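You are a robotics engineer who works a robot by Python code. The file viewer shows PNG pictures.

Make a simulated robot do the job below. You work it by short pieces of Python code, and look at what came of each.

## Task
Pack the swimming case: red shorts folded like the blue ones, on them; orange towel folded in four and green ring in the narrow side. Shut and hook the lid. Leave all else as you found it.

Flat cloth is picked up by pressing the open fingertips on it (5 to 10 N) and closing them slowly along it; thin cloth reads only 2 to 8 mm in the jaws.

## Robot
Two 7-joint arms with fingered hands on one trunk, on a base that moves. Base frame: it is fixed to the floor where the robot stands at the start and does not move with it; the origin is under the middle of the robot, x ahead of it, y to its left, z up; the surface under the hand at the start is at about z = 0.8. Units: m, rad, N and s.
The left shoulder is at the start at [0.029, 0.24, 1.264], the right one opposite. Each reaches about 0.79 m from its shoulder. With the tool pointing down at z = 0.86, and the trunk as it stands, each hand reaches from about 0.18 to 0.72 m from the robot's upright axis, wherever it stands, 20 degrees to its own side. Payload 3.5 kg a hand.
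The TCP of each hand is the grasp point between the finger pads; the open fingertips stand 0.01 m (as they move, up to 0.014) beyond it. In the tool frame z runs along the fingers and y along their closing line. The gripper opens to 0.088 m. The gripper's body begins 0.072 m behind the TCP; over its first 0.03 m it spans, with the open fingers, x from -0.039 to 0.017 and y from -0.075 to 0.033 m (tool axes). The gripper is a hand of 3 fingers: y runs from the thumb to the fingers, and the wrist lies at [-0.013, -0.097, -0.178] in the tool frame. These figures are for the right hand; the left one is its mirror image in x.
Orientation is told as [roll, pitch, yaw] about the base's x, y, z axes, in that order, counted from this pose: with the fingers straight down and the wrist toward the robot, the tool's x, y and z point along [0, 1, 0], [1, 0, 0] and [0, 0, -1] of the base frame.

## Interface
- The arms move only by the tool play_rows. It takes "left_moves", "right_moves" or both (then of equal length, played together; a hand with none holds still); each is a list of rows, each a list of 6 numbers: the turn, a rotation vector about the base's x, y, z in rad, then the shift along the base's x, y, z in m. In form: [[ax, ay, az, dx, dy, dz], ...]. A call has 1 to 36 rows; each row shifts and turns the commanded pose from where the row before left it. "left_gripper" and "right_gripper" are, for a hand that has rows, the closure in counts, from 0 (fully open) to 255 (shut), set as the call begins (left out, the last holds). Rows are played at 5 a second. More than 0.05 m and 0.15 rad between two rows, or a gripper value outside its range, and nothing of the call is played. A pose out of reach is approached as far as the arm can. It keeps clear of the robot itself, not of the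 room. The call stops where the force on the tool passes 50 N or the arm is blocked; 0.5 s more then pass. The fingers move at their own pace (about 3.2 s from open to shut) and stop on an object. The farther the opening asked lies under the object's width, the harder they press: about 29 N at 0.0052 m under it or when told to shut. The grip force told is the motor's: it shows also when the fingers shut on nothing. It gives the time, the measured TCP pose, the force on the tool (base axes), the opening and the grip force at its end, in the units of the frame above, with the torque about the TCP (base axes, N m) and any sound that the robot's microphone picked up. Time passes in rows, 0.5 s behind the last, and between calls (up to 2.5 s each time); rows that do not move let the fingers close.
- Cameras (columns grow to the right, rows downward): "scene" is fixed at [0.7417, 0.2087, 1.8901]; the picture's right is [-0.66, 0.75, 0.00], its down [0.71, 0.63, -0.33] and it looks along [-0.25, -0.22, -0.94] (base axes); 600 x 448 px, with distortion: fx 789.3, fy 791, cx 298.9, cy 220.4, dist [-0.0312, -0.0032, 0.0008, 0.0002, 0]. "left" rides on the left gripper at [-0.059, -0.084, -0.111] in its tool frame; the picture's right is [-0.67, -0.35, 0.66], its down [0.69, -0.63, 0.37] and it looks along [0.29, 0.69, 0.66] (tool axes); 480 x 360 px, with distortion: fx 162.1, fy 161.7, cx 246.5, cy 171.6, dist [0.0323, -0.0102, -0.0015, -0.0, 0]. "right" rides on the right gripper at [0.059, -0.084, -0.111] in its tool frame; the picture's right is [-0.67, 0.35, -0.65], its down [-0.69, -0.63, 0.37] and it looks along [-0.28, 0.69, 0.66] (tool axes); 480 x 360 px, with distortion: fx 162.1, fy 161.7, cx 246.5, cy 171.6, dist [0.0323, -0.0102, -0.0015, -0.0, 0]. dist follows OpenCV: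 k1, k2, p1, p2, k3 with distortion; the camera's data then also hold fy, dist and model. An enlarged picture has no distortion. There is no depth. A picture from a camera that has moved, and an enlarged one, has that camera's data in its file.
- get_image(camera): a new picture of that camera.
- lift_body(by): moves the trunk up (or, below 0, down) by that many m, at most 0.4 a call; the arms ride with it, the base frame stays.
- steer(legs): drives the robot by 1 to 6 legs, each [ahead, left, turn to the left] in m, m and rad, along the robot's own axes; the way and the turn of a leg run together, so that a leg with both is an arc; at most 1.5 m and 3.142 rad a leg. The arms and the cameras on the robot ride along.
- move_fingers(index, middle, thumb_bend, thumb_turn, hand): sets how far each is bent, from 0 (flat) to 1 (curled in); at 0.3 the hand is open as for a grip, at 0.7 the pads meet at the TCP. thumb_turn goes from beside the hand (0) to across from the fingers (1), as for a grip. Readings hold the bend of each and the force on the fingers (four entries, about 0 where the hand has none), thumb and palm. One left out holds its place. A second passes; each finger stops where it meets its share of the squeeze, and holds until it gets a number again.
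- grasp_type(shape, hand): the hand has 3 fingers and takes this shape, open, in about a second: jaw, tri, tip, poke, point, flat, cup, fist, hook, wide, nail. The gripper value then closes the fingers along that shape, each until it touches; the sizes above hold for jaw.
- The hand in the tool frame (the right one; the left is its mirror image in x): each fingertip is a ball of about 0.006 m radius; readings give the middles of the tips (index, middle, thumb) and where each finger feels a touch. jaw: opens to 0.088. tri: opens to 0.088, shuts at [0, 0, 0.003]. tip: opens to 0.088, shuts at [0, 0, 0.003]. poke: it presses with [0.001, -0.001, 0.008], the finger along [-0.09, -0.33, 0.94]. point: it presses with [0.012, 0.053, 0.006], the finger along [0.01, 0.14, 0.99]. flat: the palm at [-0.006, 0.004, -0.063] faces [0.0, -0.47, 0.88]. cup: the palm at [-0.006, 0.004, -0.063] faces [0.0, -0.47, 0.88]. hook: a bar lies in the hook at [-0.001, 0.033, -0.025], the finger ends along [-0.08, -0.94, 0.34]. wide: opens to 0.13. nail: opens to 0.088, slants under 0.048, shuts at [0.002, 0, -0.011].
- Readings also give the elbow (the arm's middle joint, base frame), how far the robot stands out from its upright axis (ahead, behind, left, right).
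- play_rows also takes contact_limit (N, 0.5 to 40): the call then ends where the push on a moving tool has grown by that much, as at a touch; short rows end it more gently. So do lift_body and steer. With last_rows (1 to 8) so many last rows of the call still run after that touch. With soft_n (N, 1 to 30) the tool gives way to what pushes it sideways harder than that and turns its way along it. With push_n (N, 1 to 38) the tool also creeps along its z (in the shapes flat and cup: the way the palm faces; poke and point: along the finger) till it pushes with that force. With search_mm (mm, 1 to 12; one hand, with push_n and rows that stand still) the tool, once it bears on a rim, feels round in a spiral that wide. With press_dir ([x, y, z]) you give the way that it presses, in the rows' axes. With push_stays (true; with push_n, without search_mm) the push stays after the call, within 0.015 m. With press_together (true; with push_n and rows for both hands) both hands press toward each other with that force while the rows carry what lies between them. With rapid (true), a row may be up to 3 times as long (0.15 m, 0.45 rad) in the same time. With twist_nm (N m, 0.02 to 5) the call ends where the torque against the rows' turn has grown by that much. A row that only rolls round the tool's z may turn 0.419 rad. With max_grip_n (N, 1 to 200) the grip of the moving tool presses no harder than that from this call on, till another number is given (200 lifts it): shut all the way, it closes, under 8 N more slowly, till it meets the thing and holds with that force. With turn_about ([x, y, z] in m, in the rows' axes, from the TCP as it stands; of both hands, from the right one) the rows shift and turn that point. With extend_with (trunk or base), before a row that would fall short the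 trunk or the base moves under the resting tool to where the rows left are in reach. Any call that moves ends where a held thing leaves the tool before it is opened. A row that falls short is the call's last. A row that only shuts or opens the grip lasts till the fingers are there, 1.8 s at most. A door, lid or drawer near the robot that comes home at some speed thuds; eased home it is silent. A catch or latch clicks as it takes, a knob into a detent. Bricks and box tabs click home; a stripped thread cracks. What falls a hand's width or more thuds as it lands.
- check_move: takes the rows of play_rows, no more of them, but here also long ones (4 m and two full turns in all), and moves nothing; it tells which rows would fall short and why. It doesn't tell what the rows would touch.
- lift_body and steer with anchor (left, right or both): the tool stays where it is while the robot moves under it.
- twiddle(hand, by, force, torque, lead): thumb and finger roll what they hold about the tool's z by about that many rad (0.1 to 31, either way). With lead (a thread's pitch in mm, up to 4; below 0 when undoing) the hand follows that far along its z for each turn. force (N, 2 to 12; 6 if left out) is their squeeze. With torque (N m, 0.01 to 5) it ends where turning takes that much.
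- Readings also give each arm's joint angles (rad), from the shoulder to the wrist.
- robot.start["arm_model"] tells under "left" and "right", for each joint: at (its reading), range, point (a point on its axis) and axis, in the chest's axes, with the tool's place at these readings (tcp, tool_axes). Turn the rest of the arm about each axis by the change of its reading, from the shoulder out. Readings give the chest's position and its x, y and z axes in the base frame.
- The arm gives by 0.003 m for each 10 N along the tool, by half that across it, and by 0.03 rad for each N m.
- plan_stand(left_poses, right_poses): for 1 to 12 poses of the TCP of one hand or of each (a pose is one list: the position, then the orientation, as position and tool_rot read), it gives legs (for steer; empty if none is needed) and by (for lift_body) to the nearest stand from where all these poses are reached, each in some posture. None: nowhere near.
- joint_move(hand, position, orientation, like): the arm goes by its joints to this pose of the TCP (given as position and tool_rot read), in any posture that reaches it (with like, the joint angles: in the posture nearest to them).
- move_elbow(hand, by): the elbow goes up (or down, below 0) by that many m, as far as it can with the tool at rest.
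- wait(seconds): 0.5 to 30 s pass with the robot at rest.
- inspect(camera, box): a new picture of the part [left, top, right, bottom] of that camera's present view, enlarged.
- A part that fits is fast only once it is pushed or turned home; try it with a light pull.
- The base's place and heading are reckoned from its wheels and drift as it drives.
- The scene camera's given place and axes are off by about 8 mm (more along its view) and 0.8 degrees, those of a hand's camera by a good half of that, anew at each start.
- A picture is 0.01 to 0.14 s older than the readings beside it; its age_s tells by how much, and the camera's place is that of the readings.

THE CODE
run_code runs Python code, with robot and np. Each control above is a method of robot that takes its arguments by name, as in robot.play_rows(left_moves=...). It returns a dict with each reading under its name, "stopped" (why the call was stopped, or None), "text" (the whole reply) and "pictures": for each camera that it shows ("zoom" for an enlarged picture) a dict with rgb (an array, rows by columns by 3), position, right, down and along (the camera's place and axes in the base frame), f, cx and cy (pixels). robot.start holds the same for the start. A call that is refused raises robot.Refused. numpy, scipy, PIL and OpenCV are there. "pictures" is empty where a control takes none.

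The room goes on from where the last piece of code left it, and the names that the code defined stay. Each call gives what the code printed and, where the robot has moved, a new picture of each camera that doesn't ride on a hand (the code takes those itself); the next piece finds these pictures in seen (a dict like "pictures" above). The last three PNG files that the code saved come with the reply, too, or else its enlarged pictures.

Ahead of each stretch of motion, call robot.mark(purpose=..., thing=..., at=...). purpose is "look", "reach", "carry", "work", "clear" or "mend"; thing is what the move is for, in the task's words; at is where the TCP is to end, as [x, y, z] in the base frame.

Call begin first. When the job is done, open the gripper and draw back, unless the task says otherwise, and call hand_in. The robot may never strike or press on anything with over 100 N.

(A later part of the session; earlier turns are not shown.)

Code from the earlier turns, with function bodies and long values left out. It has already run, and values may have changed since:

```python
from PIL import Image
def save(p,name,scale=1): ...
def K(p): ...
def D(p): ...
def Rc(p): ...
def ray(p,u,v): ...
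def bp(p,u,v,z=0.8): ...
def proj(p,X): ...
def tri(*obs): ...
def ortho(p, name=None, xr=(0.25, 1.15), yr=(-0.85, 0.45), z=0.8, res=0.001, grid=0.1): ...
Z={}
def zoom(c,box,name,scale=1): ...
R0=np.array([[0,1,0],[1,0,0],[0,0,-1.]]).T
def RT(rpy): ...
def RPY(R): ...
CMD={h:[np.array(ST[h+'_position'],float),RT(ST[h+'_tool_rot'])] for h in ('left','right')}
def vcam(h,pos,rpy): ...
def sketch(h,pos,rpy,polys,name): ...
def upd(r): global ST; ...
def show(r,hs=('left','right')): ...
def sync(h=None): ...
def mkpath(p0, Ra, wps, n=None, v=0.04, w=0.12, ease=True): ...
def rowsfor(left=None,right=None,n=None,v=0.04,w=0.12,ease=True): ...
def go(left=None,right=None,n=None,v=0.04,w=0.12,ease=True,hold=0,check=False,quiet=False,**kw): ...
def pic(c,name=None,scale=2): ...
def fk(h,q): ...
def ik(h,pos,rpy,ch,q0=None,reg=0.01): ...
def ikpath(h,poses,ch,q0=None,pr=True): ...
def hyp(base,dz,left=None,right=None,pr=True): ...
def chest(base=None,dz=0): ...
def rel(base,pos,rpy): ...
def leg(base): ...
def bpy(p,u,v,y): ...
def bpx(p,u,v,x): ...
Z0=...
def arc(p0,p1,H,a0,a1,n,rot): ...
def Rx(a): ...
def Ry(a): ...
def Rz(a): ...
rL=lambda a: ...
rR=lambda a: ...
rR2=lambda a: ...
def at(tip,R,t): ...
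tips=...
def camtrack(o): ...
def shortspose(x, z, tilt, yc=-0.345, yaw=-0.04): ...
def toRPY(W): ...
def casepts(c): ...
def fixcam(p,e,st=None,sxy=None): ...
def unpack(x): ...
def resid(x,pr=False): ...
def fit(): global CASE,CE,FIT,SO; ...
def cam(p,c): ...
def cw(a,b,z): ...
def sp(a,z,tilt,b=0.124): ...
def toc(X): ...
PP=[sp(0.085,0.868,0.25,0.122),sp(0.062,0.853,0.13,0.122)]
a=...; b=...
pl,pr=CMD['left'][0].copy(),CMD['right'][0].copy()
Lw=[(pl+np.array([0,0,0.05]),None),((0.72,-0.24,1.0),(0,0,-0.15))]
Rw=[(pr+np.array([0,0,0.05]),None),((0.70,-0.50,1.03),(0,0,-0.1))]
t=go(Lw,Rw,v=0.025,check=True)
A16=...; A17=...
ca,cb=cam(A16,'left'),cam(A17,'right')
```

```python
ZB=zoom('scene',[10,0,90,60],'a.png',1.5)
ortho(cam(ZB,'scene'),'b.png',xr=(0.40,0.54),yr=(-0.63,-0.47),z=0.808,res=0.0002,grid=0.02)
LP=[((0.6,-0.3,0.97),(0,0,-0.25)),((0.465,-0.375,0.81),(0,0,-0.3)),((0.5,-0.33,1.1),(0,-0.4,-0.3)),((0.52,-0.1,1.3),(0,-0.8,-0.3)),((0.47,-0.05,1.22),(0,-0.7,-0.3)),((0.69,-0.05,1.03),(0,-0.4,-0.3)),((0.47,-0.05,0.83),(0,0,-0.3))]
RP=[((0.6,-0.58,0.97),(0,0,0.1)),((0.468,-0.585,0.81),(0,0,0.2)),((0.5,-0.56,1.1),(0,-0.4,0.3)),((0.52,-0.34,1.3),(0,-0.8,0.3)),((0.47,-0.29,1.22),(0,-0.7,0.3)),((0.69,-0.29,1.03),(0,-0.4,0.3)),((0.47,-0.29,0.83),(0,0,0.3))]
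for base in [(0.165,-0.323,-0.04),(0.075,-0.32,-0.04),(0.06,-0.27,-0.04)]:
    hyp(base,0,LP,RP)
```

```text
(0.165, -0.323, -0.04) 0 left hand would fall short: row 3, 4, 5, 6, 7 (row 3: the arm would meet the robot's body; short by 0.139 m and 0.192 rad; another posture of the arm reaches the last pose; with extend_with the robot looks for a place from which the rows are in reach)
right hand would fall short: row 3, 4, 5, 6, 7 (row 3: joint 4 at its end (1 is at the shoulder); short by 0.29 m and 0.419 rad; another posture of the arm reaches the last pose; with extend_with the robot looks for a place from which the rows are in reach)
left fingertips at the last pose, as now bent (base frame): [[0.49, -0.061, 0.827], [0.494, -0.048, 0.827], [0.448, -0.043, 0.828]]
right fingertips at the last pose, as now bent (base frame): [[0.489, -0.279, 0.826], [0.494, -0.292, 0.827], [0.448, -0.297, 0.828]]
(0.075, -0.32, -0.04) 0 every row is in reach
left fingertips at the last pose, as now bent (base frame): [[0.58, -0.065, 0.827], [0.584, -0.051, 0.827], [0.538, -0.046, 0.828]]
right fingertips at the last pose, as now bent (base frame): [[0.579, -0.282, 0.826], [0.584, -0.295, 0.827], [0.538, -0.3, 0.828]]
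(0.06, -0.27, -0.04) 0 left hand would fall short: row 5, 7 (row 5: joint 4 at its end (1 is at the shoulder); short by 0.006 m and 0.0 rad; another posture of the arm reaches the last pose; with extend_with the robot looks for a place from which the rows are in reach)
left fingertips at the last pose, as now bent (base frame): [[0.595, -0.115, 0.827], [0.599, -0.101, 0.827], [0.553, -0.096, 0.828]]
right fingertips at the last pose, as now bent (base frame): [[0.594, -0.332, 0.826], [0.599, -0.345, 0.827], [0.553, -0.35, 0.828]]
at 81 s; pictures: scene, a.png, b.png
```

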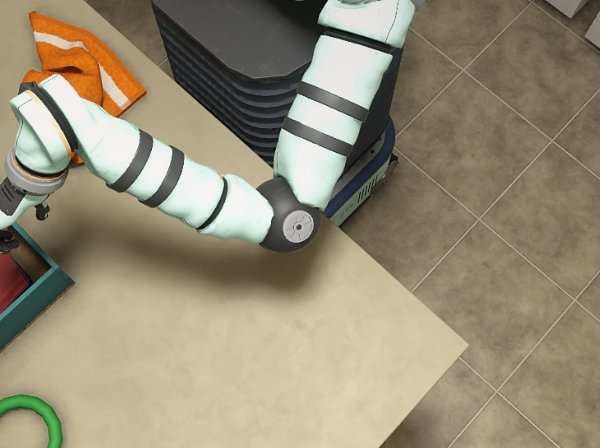

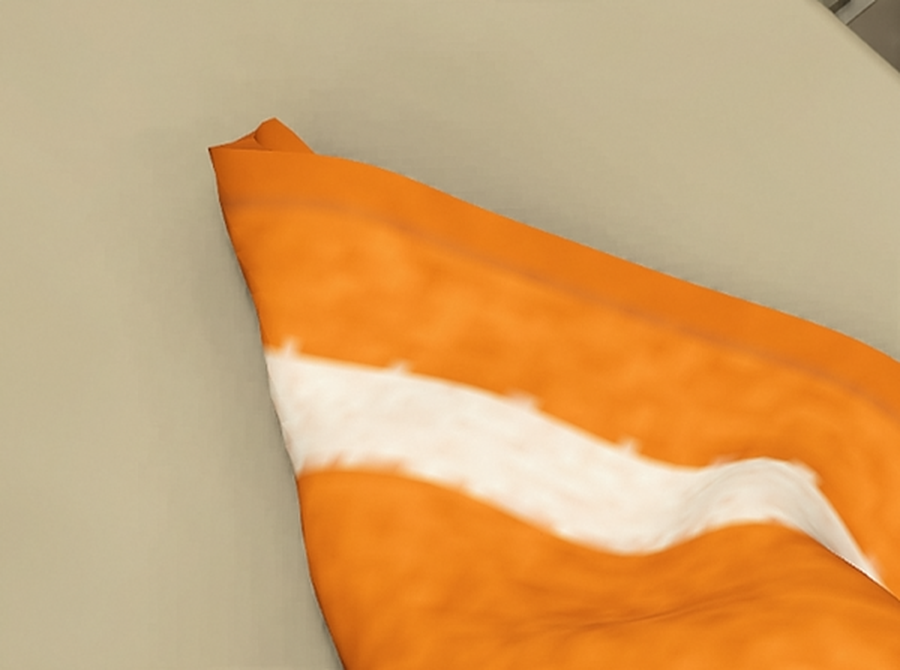

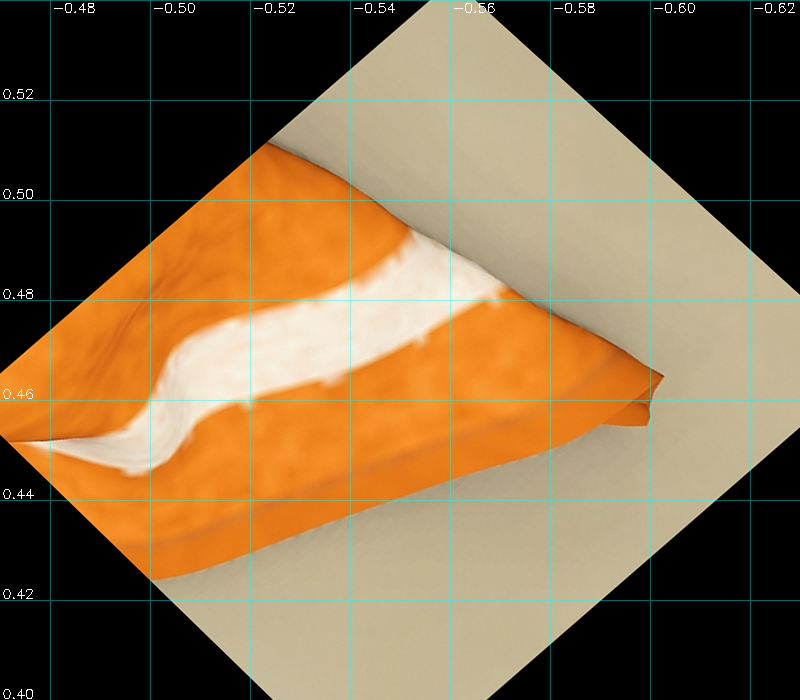

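```python
robot.mark(purpose='reach',thing='orange towel',at=[0.465,-0.375,0.815])
r=upd(robot.steer(legs=[[-0.1,0,0]])); sync(); print(r['robot x, y, heading'])
Lw=[((0.50,-0.33,0.96),(0,0,-0.2)),((0.462,-0.372,0.875),(0,0,-0.25))]
Rw=[((0.50,-0.57,0.96),(0,0,0.0)),((0.462,-0.578,0.875),(0,0,0.1))]
t=go(Lw,Rw,v=0.03,check=True)
if 'every row' in t:
    r=go(Lw,Rw,v=0.03,left_gripper=145,right_gripper=125);print(r['left_elbow'],r['right_elbow'])
    A18=pic('left','a.png');A19=pic('right','b.png')
    i1=ortho(cam(A18,'left'),None,xr=(0.36,0.62),yr=(-0.65,-0.3),z=0.808,res=0.0006,grid=0.05)
    i2=ortho(cam(A19,'right'),None,xr=(0.36,0.62),yr=(-0.65,-0.3),z=0.808,res=0.0006,grid=0.05)
    Image.fromarray(np.hstack([i1,i2])).save('c.png')
```

```text
[0.0634, -0.3153, -0.045]
every row is in reach
left fingertips at the last pose, as now bent (base frame): [[0.482, -0.382, 0.872], [0.486, -0.368, 0.872], [0.44, -0.366, 0.873]]
right fingertips at the last pose, as now bent (base frame): [[0.484, -0.57, 0.871], [0.486, -0.584, 0.872], [0.439, -0.58, 0.873]]
t 85.7 stopped None
left pos [0.462, -0.372, 0.8751] rot [0.002, 0.0, -0.25] F [-0.9, 2.5, 3.0] w 0.0382 g 0.1 ff [0.0, 0.0, 0.1, 0.0, 0.1, 0.0]
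right pos [0.4624, -0.5773, 0.8746] rot [0.002, -0.002, 0.103] F [-0.1, 0.1, -0.4] w 0.0446 g 0.0 ff [0.1, 0.1, 0.1, 0.1, 0.1, 0.0]
left joints allow a turn about the tool's z of [5.585, -0.349]
right joints allow a turn about the tool's z of [0.873, -5.236]
[0.377, -0.063, 0.963] [0.222, -0.842, 1.111]
at 86 s; pictures: scene, a.png, b.png, c.png
```

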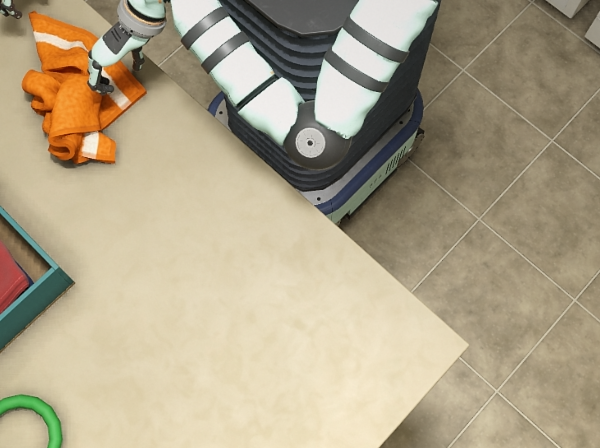

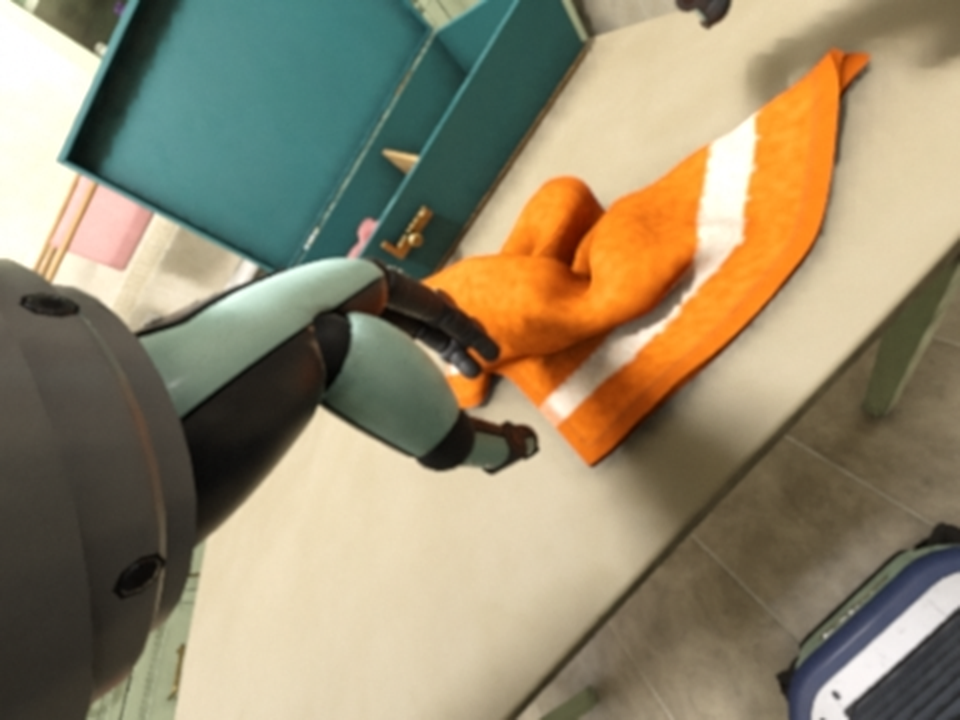

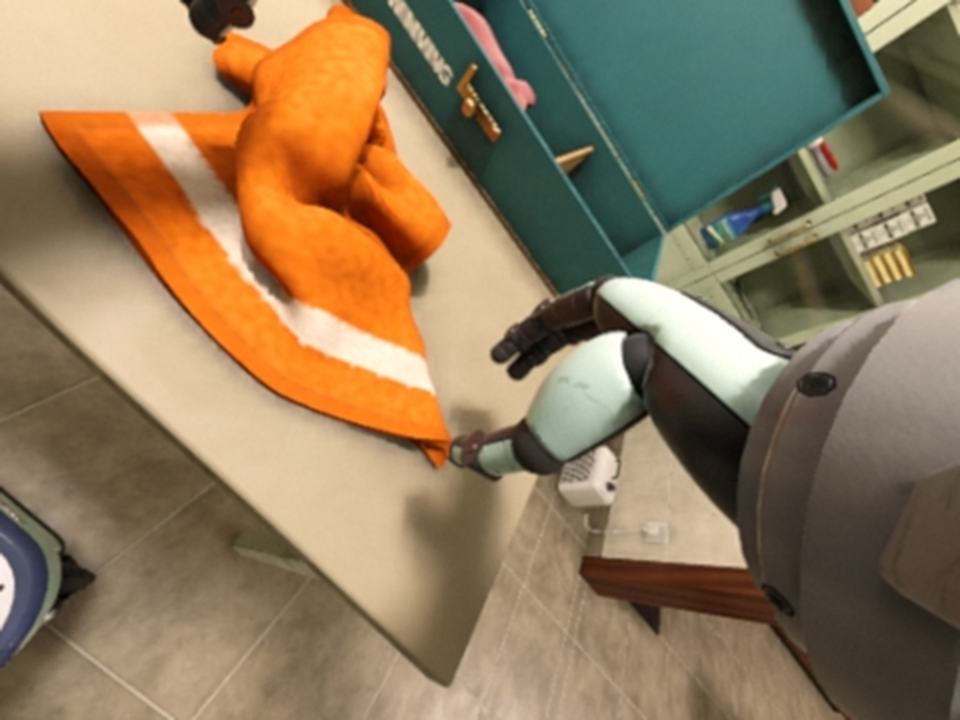

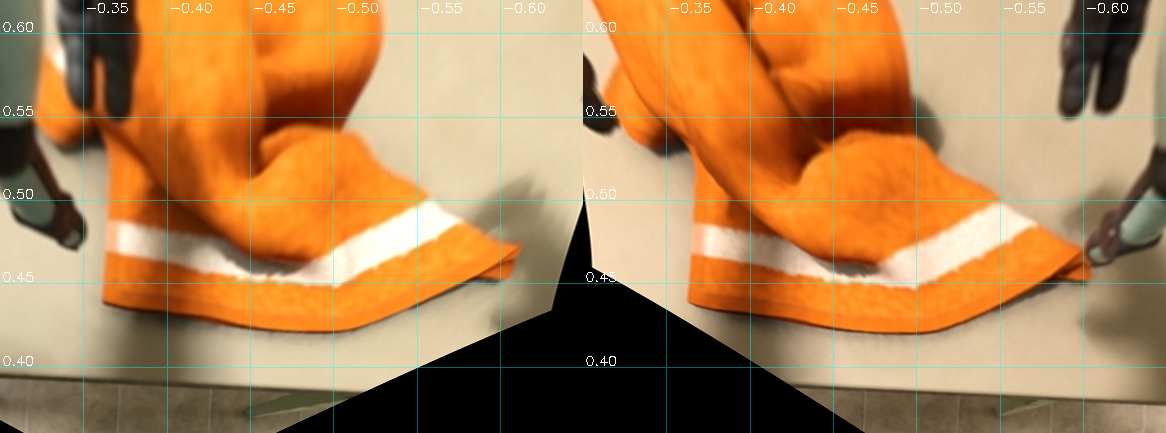

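```python
r=go([((0.464,-0.379,0.822),(0,-0.02,-0.08))],[((0.465,-0.587,0.818),(0,-0.02,0.05))],v=0.02)
r=upd(robot.play_rows(left_moves=Z0*8,right_moves=Z0*8,push_n=7)); sync(); show(r)
print(tips('left'),tips('right'))
zoom('left',[200,140,340,260],'a.png',1.5);zoom('right',[170,140,310,260],'b.png',1.5);
```

```text
t 87.0 stopped None
left pos [0.464, -0.3784, 0.8219] rot [0.004, -0.024, -0.08] F [0.9, 1.3, 2.4] w 0.0382 g 0.1 ff [0.0, 0.0, 0.0, 0.1, 0.1, 0.0]
right pos [0.4653, -0.5865, 0.8176] rot [0.002, -0.019, 0.054] F [1.1, 0.2, 0.6] w 0.0446 g 0.0 ff [0.1, 0.1, 0.1, 0.1, 0.0, 0.0]
left joints allow a turn about the tool's z of [5.585, -0.524]
right joints allow a turn about the tool's z of [0.873, -0.698]
t 89.1 stopped None
left pos [0.4639, -0.3783, 0.8145] rot [0.004, -0.024, -0.08] F [1.4, 1.6, 1.6] w 0.0382 g 0.0 ff [0.0, 0.1, 0.0, 0.0, 0.0, 0.0]
right pos [0.466, -0.5862, 0.8102] rot [0.004, -0.014, 0.054] F [1.3, 0.2, 7.2] w 0.0464 g 0.0 ff [0.1, 0.1, 0.1, 0.0, 6.5, 0.0]
left_mean force [0.25, 1.39, 1.84]
right_mean force [1.63, 0.51, 4.35]
right_touch [None, None, [0.0027, -0.0333, 0.0093]]
left joints allow a turn about the tool's z of [5.585, -0.698]
right joints allow a turn about the tool's z of [1.047, -0.698]
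[[ 0.4889 -0.3852  0.8115]
 [ 0.4898 -0.3714  0.8121]
 [ 0.4383 -0.3762  0.812 ]] [[ 0.4946 -0.5795  0.808 ]
 [ 0.4954 -0.5937  0.8075]
 [ 0.4356 -0.5878  0.8069]]
at 89 s; pictures: scene, a.png, b.png
```

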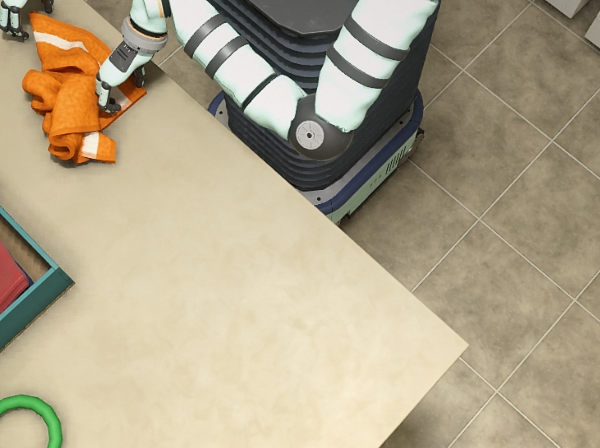

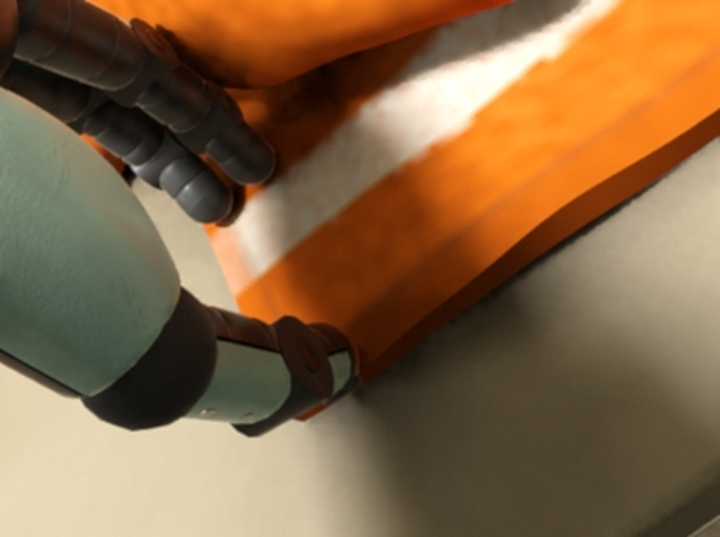

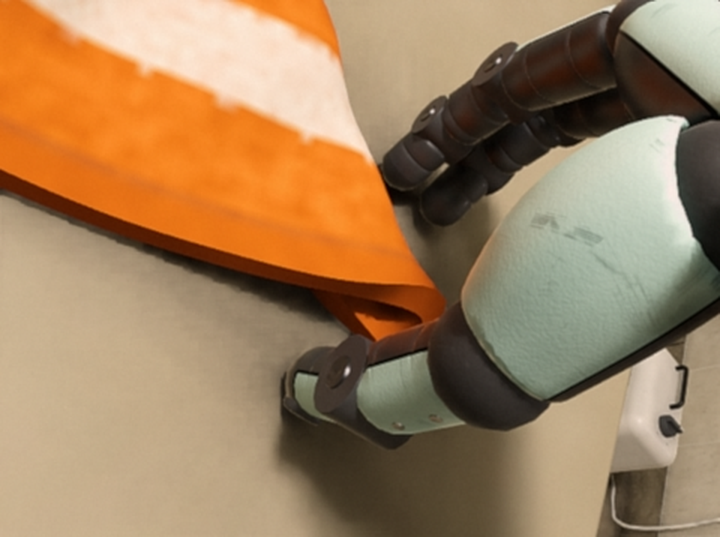

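```python
r=upd(robot.play_rows(left_moves=Z0*7,push_n=8)); sync(); show(r,['left'])
robot.mark(purpose='work',thing='orange towel',at=list(CMD['left'][0]))
r=upd(robot.play_rows(left_moves=Z0*6,right_moves=Z0*6,push_n=6,left_gripper=255,right_gripper=255)); sync(); show(r); print(r['left_fingertips'],r['right_fingertips'])
zoom('left',[200,140,340,260],'a.png',1.5);zoom('right',[170,140,310,260],'b.png',1.5);
```

```text
t 91.0 stopped None
left pos [0.464, -0.3785, 0.8128] rot [0.002, -0.024, -0.082] F [1.7, 2.1, 8.3] w 0.036 g 0.0 ff [0.0, 0.0, 0.0, 0.1, 0.0, 0.1]
left_mean force [1.89, 1.59, 6.61]
right_mean force [1.25, 0.05, 6.02]
right_touch [None, None, [0.0025, -0.0322, 0.0097]]
left joints allow a turn about the tool's z of [5.585, -0.698]
t 94.8 stopped None
left pos [0.4642, -0.3787, 0.8129] rot [0.002, -0.026, -0.08] F [2.2, 1.1, 7.6] w 0.0 g 28.6 ff [0.0, 0.1, 0.1, 0.0, 0.0, 0.1]
right pos [0.4652, -0.5863, 0.8089] rot [0.003, -0.018, 0.054] F [1.1, -0.3, 4.8] w 0.0 g 28.9 ff [0.0, 0.0, 0.0, 0.0, 0.9, 0.1]
left_mean force [2.32, 0.44, 5.78]
right_mean force [0.82, -0.25, 5.98]
right_touch [None, None, [0.0043, -0.0196, 0.0087]]
left joints allow a turn about the tool's z of [5.585, -0.698]
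right joints allow a turn about the tool's z of [1.047, -0.698]
[[-0.005, 0.0026, 0.0038], [0.0093, 0.0014, 0.003], [0.0009, -0.008, 0.0037]] [[0.0054, -0.0039, 0.0008], [-0.0099, -0.0064, 0.0001], [0.0009, -0.0147, 0.0028]]
at 95 s; pictures: scene, a.png, b.png
```

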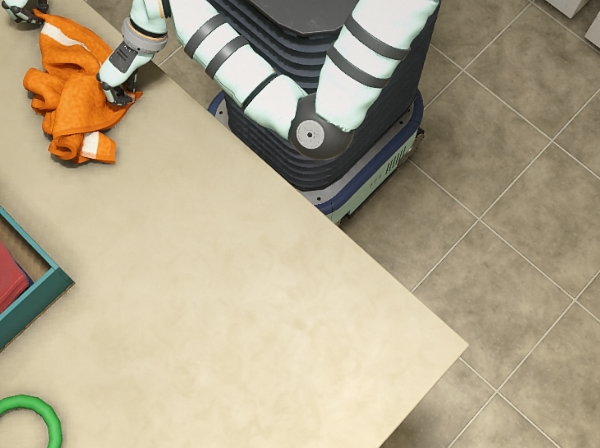

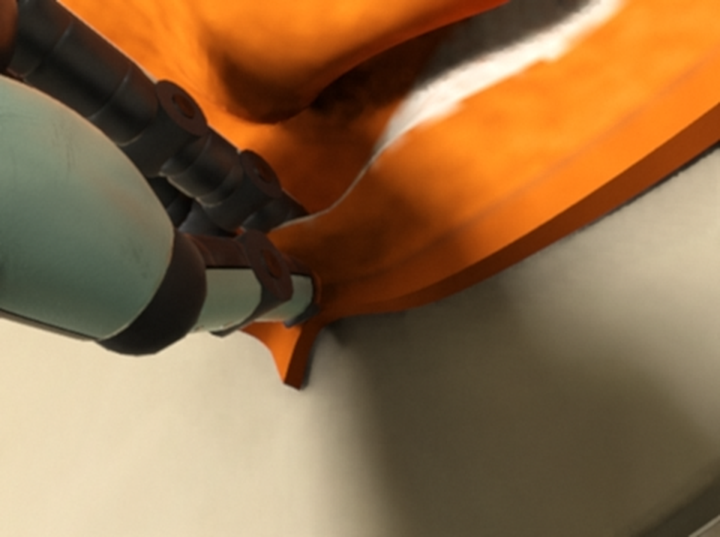

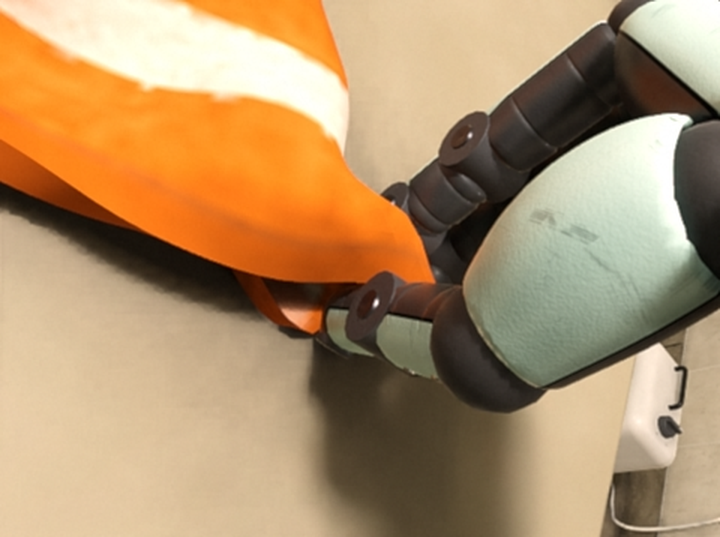

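```python
robot.mark(purpose='work',thing='orange towel',at=[0.52,-0.2,1.28])
pl,pr=CMD['left'][0].copy(),CMD['right'][0].copy()
r=go([(pl+np.array([0.005,0,0.08]),None)],[(pr+np.array([0.005,0,0.084]),None)],v=0.015)
a=pic('left','a.png');b=pic('right','b.png');zoom('right',[170,140,310,260],'c.png',1.5);
```

```text
t 96.6 stopped None
left pos [0.4699, -0.3782, 0.89] rot [0.002, -0.021, -0.08] F [2.0, 1.3, 1.0] w 0.0 g 29.1 ff [0.0, 0.0, 0.0, 0.0, 0.1, 0.1]
right pos [0.4707, -0.5862, 0.8911] rot [0.002, -0.019, 0.054] F [1.1, 1.1, -0.7] w 0.0 g 29.0 ff [0.1, 0.1, 0.0, 0.0, 0.0, 0.0]
left joints allow a turn about the tool's z of [5.76, -0.175]
right joints allow a turn about the tool's z of [0.873, -5.236]
at 97 s; pictures: scene, a.png, b.png, c.png
```

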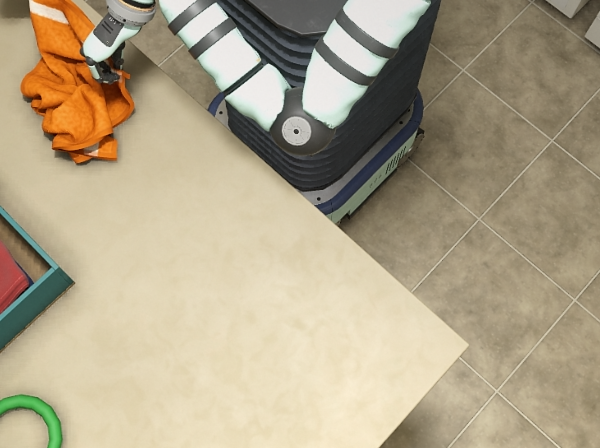

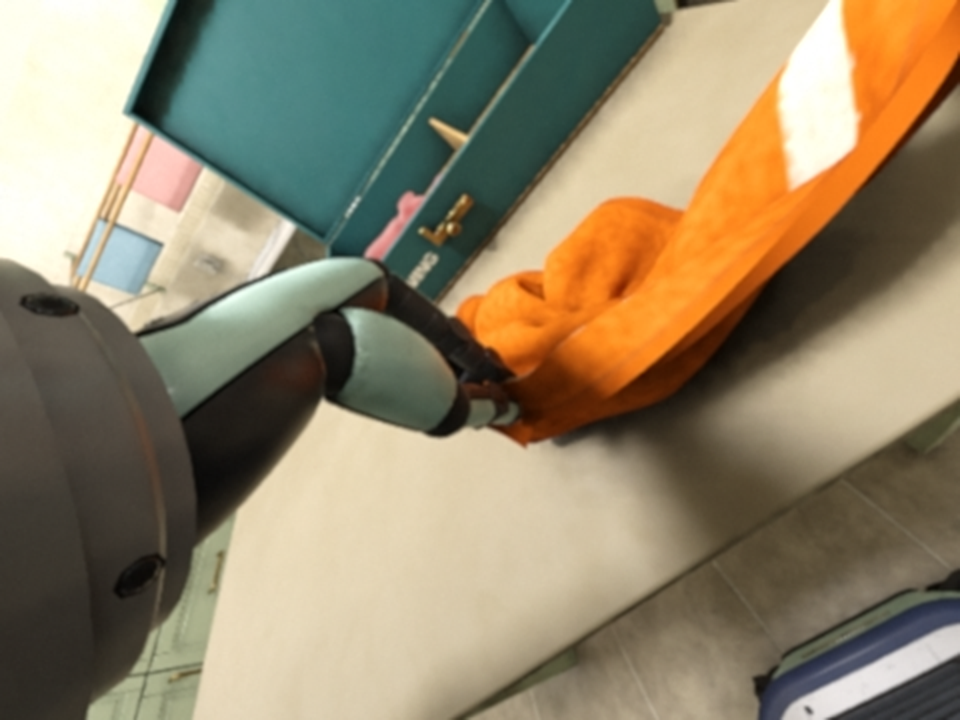

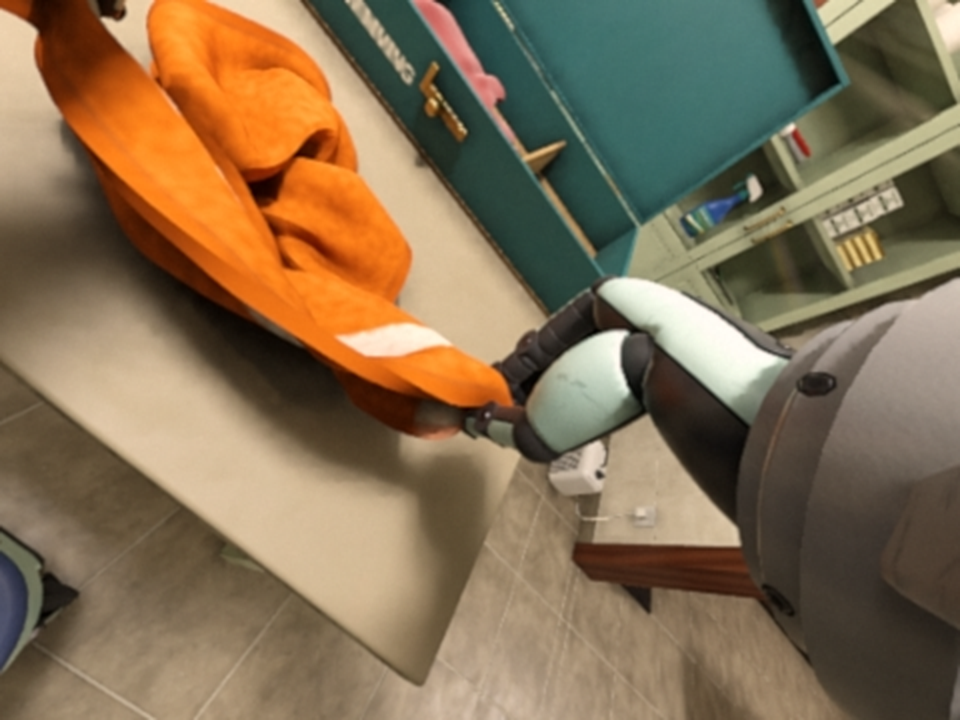

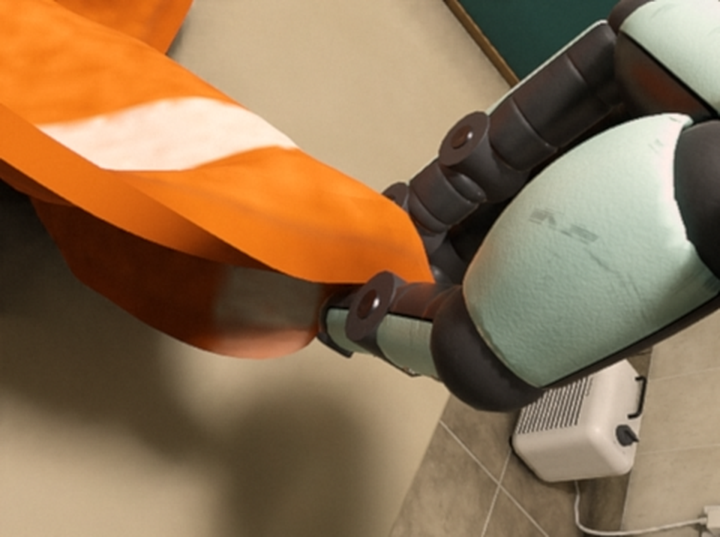

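```python
def tp(x,yc,z,tilt,w=0.228,yl=-0.2,yr=0.2,yaw=-0.04):
    c=np.array([x,yc,z]);T=Rz(yaw)
    return (c+T@np.array([0,w/2,0]),T@Rz(yl)@Ry(-tilt)@R0),(c+T@np.array([0,-w/2,0]),T@Rz(yr)@Ry(-tilt)@R0)
PP=[tp(0.5,-0.47,1.02,0.25,0.218,-0.15,0.1),tp(0.53,-0.44,1.18,0.6,0.226),tp(0.55,-0.33,1.28,0.8),tp(0.56,-0.2,1.29,0.8)]
Lw=[x[0] for x in PP];Rw=[x[1] for x in PP]
t=go(Lw,Rw,v=0.03,check=True)
if 'every row' in t:
    r=go(Lw,Rw,v=0.03);print(r['left_elbow'],r['right_elbow'])
    a=pic('left','a.png');b=pic('right','b.png')
```

```text
every row is in reach
left fingertips at the last pose, as now bent (base frame): [[0.568, -0.092, 1.287], [0.57, -0.078, 1.287], [0.562, -0.084, 1.28]]
right fingertips at the last pose, as now bent (base frame): [[0.552, -0.31, 1.284], [0.552, -0.324, 1.284], [0.546, -0.315, 1.276]]
t 102.1 stopped None
left pos [0.5649, -0.0826, 1.2871] rot [-0.005, -0.794, -0.239] F [3.7, -0.5, 2.9] w 0.0 g 29.0 ff [0.0, 0.0, 0.0, 0.1, 0.0, 0.1]
right pos [0.5559, -0.3109, 1.2882] rot [-0.005, -0.803, 0.161] F [1.9, 1.2, -0.7] w 0.0 g 28.7 ff [0.0, 0.0, 0.0, 0.0, 0.1, 0.0]
left joints allow a turn about the tool's z of [2.094, -1.047]
right joints allow a turn about the tool's z of [0.524, -3.142]
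[0.351, 0.129, 1.104] [0.404, -0.628, 1.264]
at 103 s; pictures: scene, a.png, b.png
```

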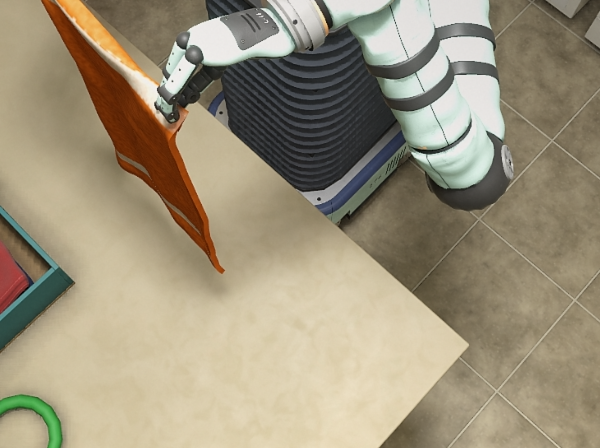

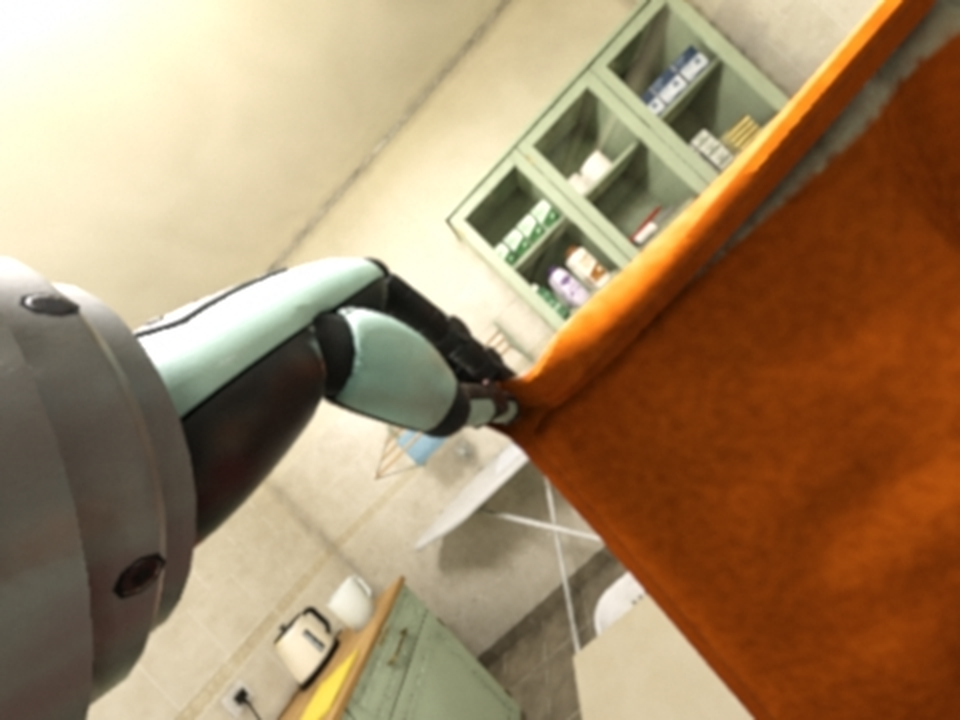

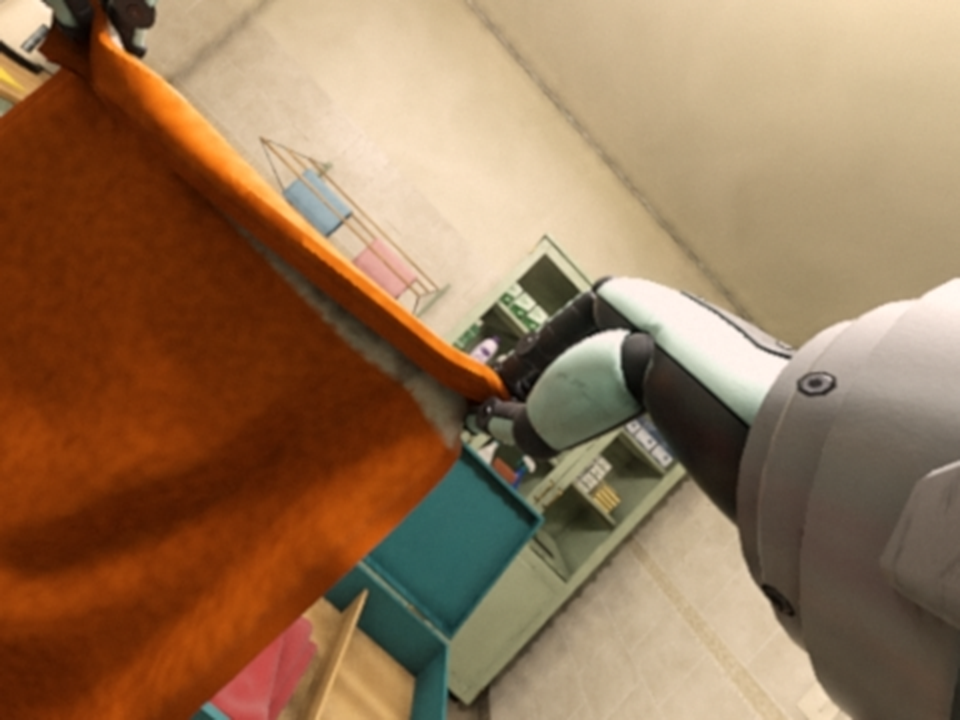

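```python
S5=pic('scene');cs=cam(S5,'scene')
Z1=zoom('scene',[30,0,260,290],'a.png',1.6)
for z in (0.82,0.84,0.86,0.88,0.9,0.92):
    p1=bp(cs,223,271.5,z);p2=bp(cs,119,166,z);print(z,np.round(p1,3),np.round(p2,3),round(np.linalg.norm(p1-p2),3))
print(proj(cs,tips('left')))
```

```text
0.82 [ 0.579 -0.066  0.82 ] [ 0.56  -0.293  0.82 ] 0.228
0.84 [ 0.582 -0.061  0.84 ] [ 0.564 -0.284  0.84 ] 0.224
0.86 [ 0.585 -0.056  0.86 ] [ 0.567 -0.275  0.86 ] 0.219
0.88 [ 0.588 -0.051  0.88 ] [ 0.57  -0.265  0.88 ] 0.215
0.9 [ 0.591 -0.046  0.9  ] [ 0.574 -0.256  0.9  ] 0.211
0.92 [ 0.594 -0.041  0.92 ] [ 0.577 -0.247  0.92 ] 0.207
[[165.9257 101.6385]
 [176.6163 112.8753]
 [178.4981 106.0059]]
at 103 s; pictures: a.png
```

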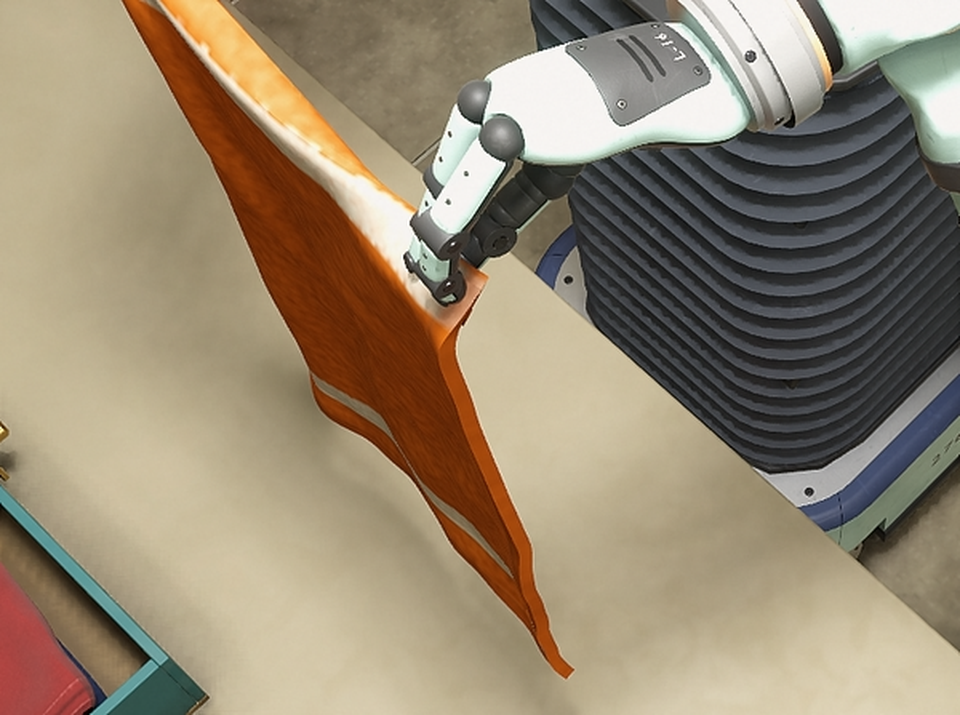

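```python
def boost(p,name,g=0.6,scale=1.6):
    im=(np.asarray(p['rgb'])/255.)**g
    save({'rgb':im*255},name,scale)
Z1=zoom('right',[0,140,280,360],'a.png',1.6);boost(Z1,'a.png',0.6,2)
Z2=zoom('scene',[40,0,200,200],'b.png',1.6);boost(Z2,'b.png',0.6,1.8)
Z3=zoom('scene',[90,130,250,290],'c.png',1.6);boost(Z3,'c.png',0.6,1.8)
```

```text
at 103 s; pictures: a.png, b.png, c.png
```

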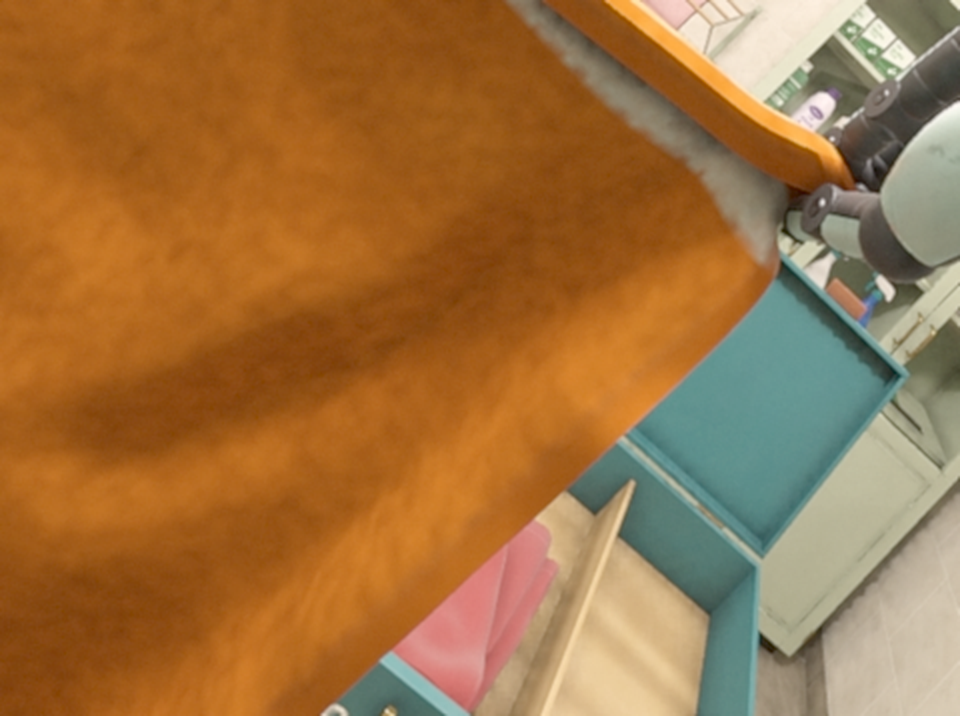

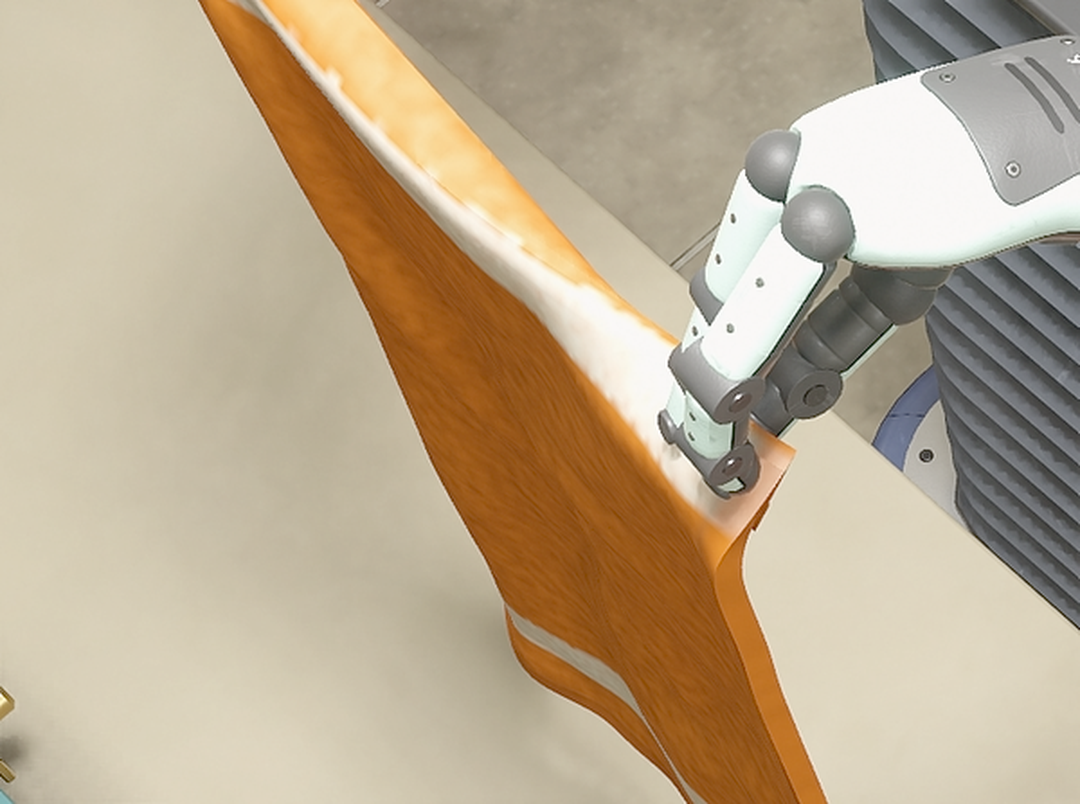

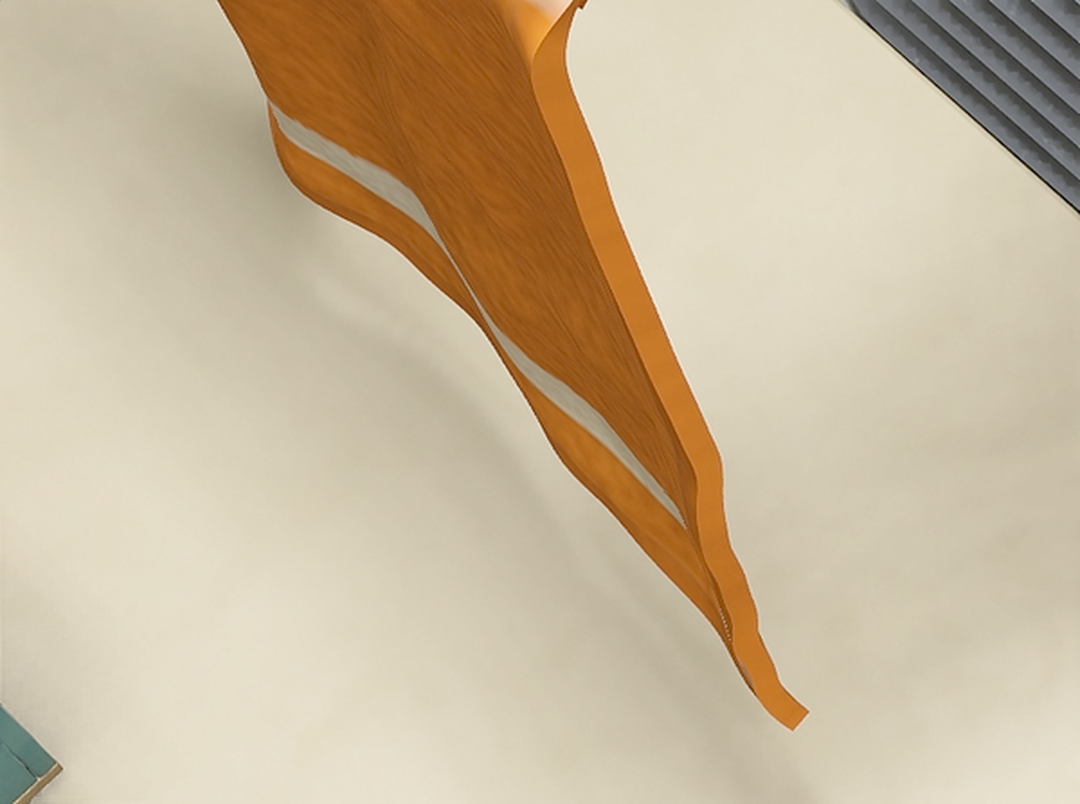

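```python
PP=[tp(0.5,-0.185,1.285,0.75,0.235,-0.2,0.45),tp(0.45,-0.18,1.27,0.7,0.238,-0.2,0.6),tp(0.45,-0.18,1.235,0.65,0.238,-0.2,0.6)]
Lw=[x[0] for x in PP];Rw=[x[1] for x in PP]
t=go(Lw,Rw,v=0.015,check=True)
if 'every row' in t:
    robot.mark(purpose='work',thing='orange towel',at=[0.47,-0.06,0.83])
    r=go(Lw,Rw,v=0.015);print(r['left_elbow'],r['right_elbow'])
    a=pic('left','a.png');b=pic('right','b.png');Z1=zoom('scene',[90,0,330,260],'c.png',1.6)
```

```text
every row is in reach
left fingertips at the last pose, as now bent (base frame): [[0.458, -0.068, 1.231], [0.46, -0.053, 1.232], [0.451, -0.059, 1.226]]
right fingertips at the last pose, as now bent (base frame): [[0.441, -0.296, 1.23], [0.446, -0.309, 1.228], [0.436, -0.304, 1.223]]
t 106.3 stopped None
left pos [0.4542, -0.0604, 1.233] rot [-0.007, -0.648, -0.229] F [2.0, -6.5, 2.7] w 0.0 g 28.9 ff [0.0, 0.0, 0.0, 0.0, 0.0, 0.0]
right pos [0.4455, -0.2961, 1.2333] rot [0.0, -0.658, 0.557] F [1.5, 8.4, -1.1] w 0.0 g 29.2 ff [0.1, 0.0, 0.0, 0.0, 0.0, 0.0]
left joints allow a turn about the tool's z of [1.745, 0.0]
right joints allow a turn about the tool's z of [0.698, -2.618]
[0.211, 0.21, 1.14] [0.399, -0.663, 1.244]
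at 107 s; pictures: scene, a.png, b.png, c.png
```

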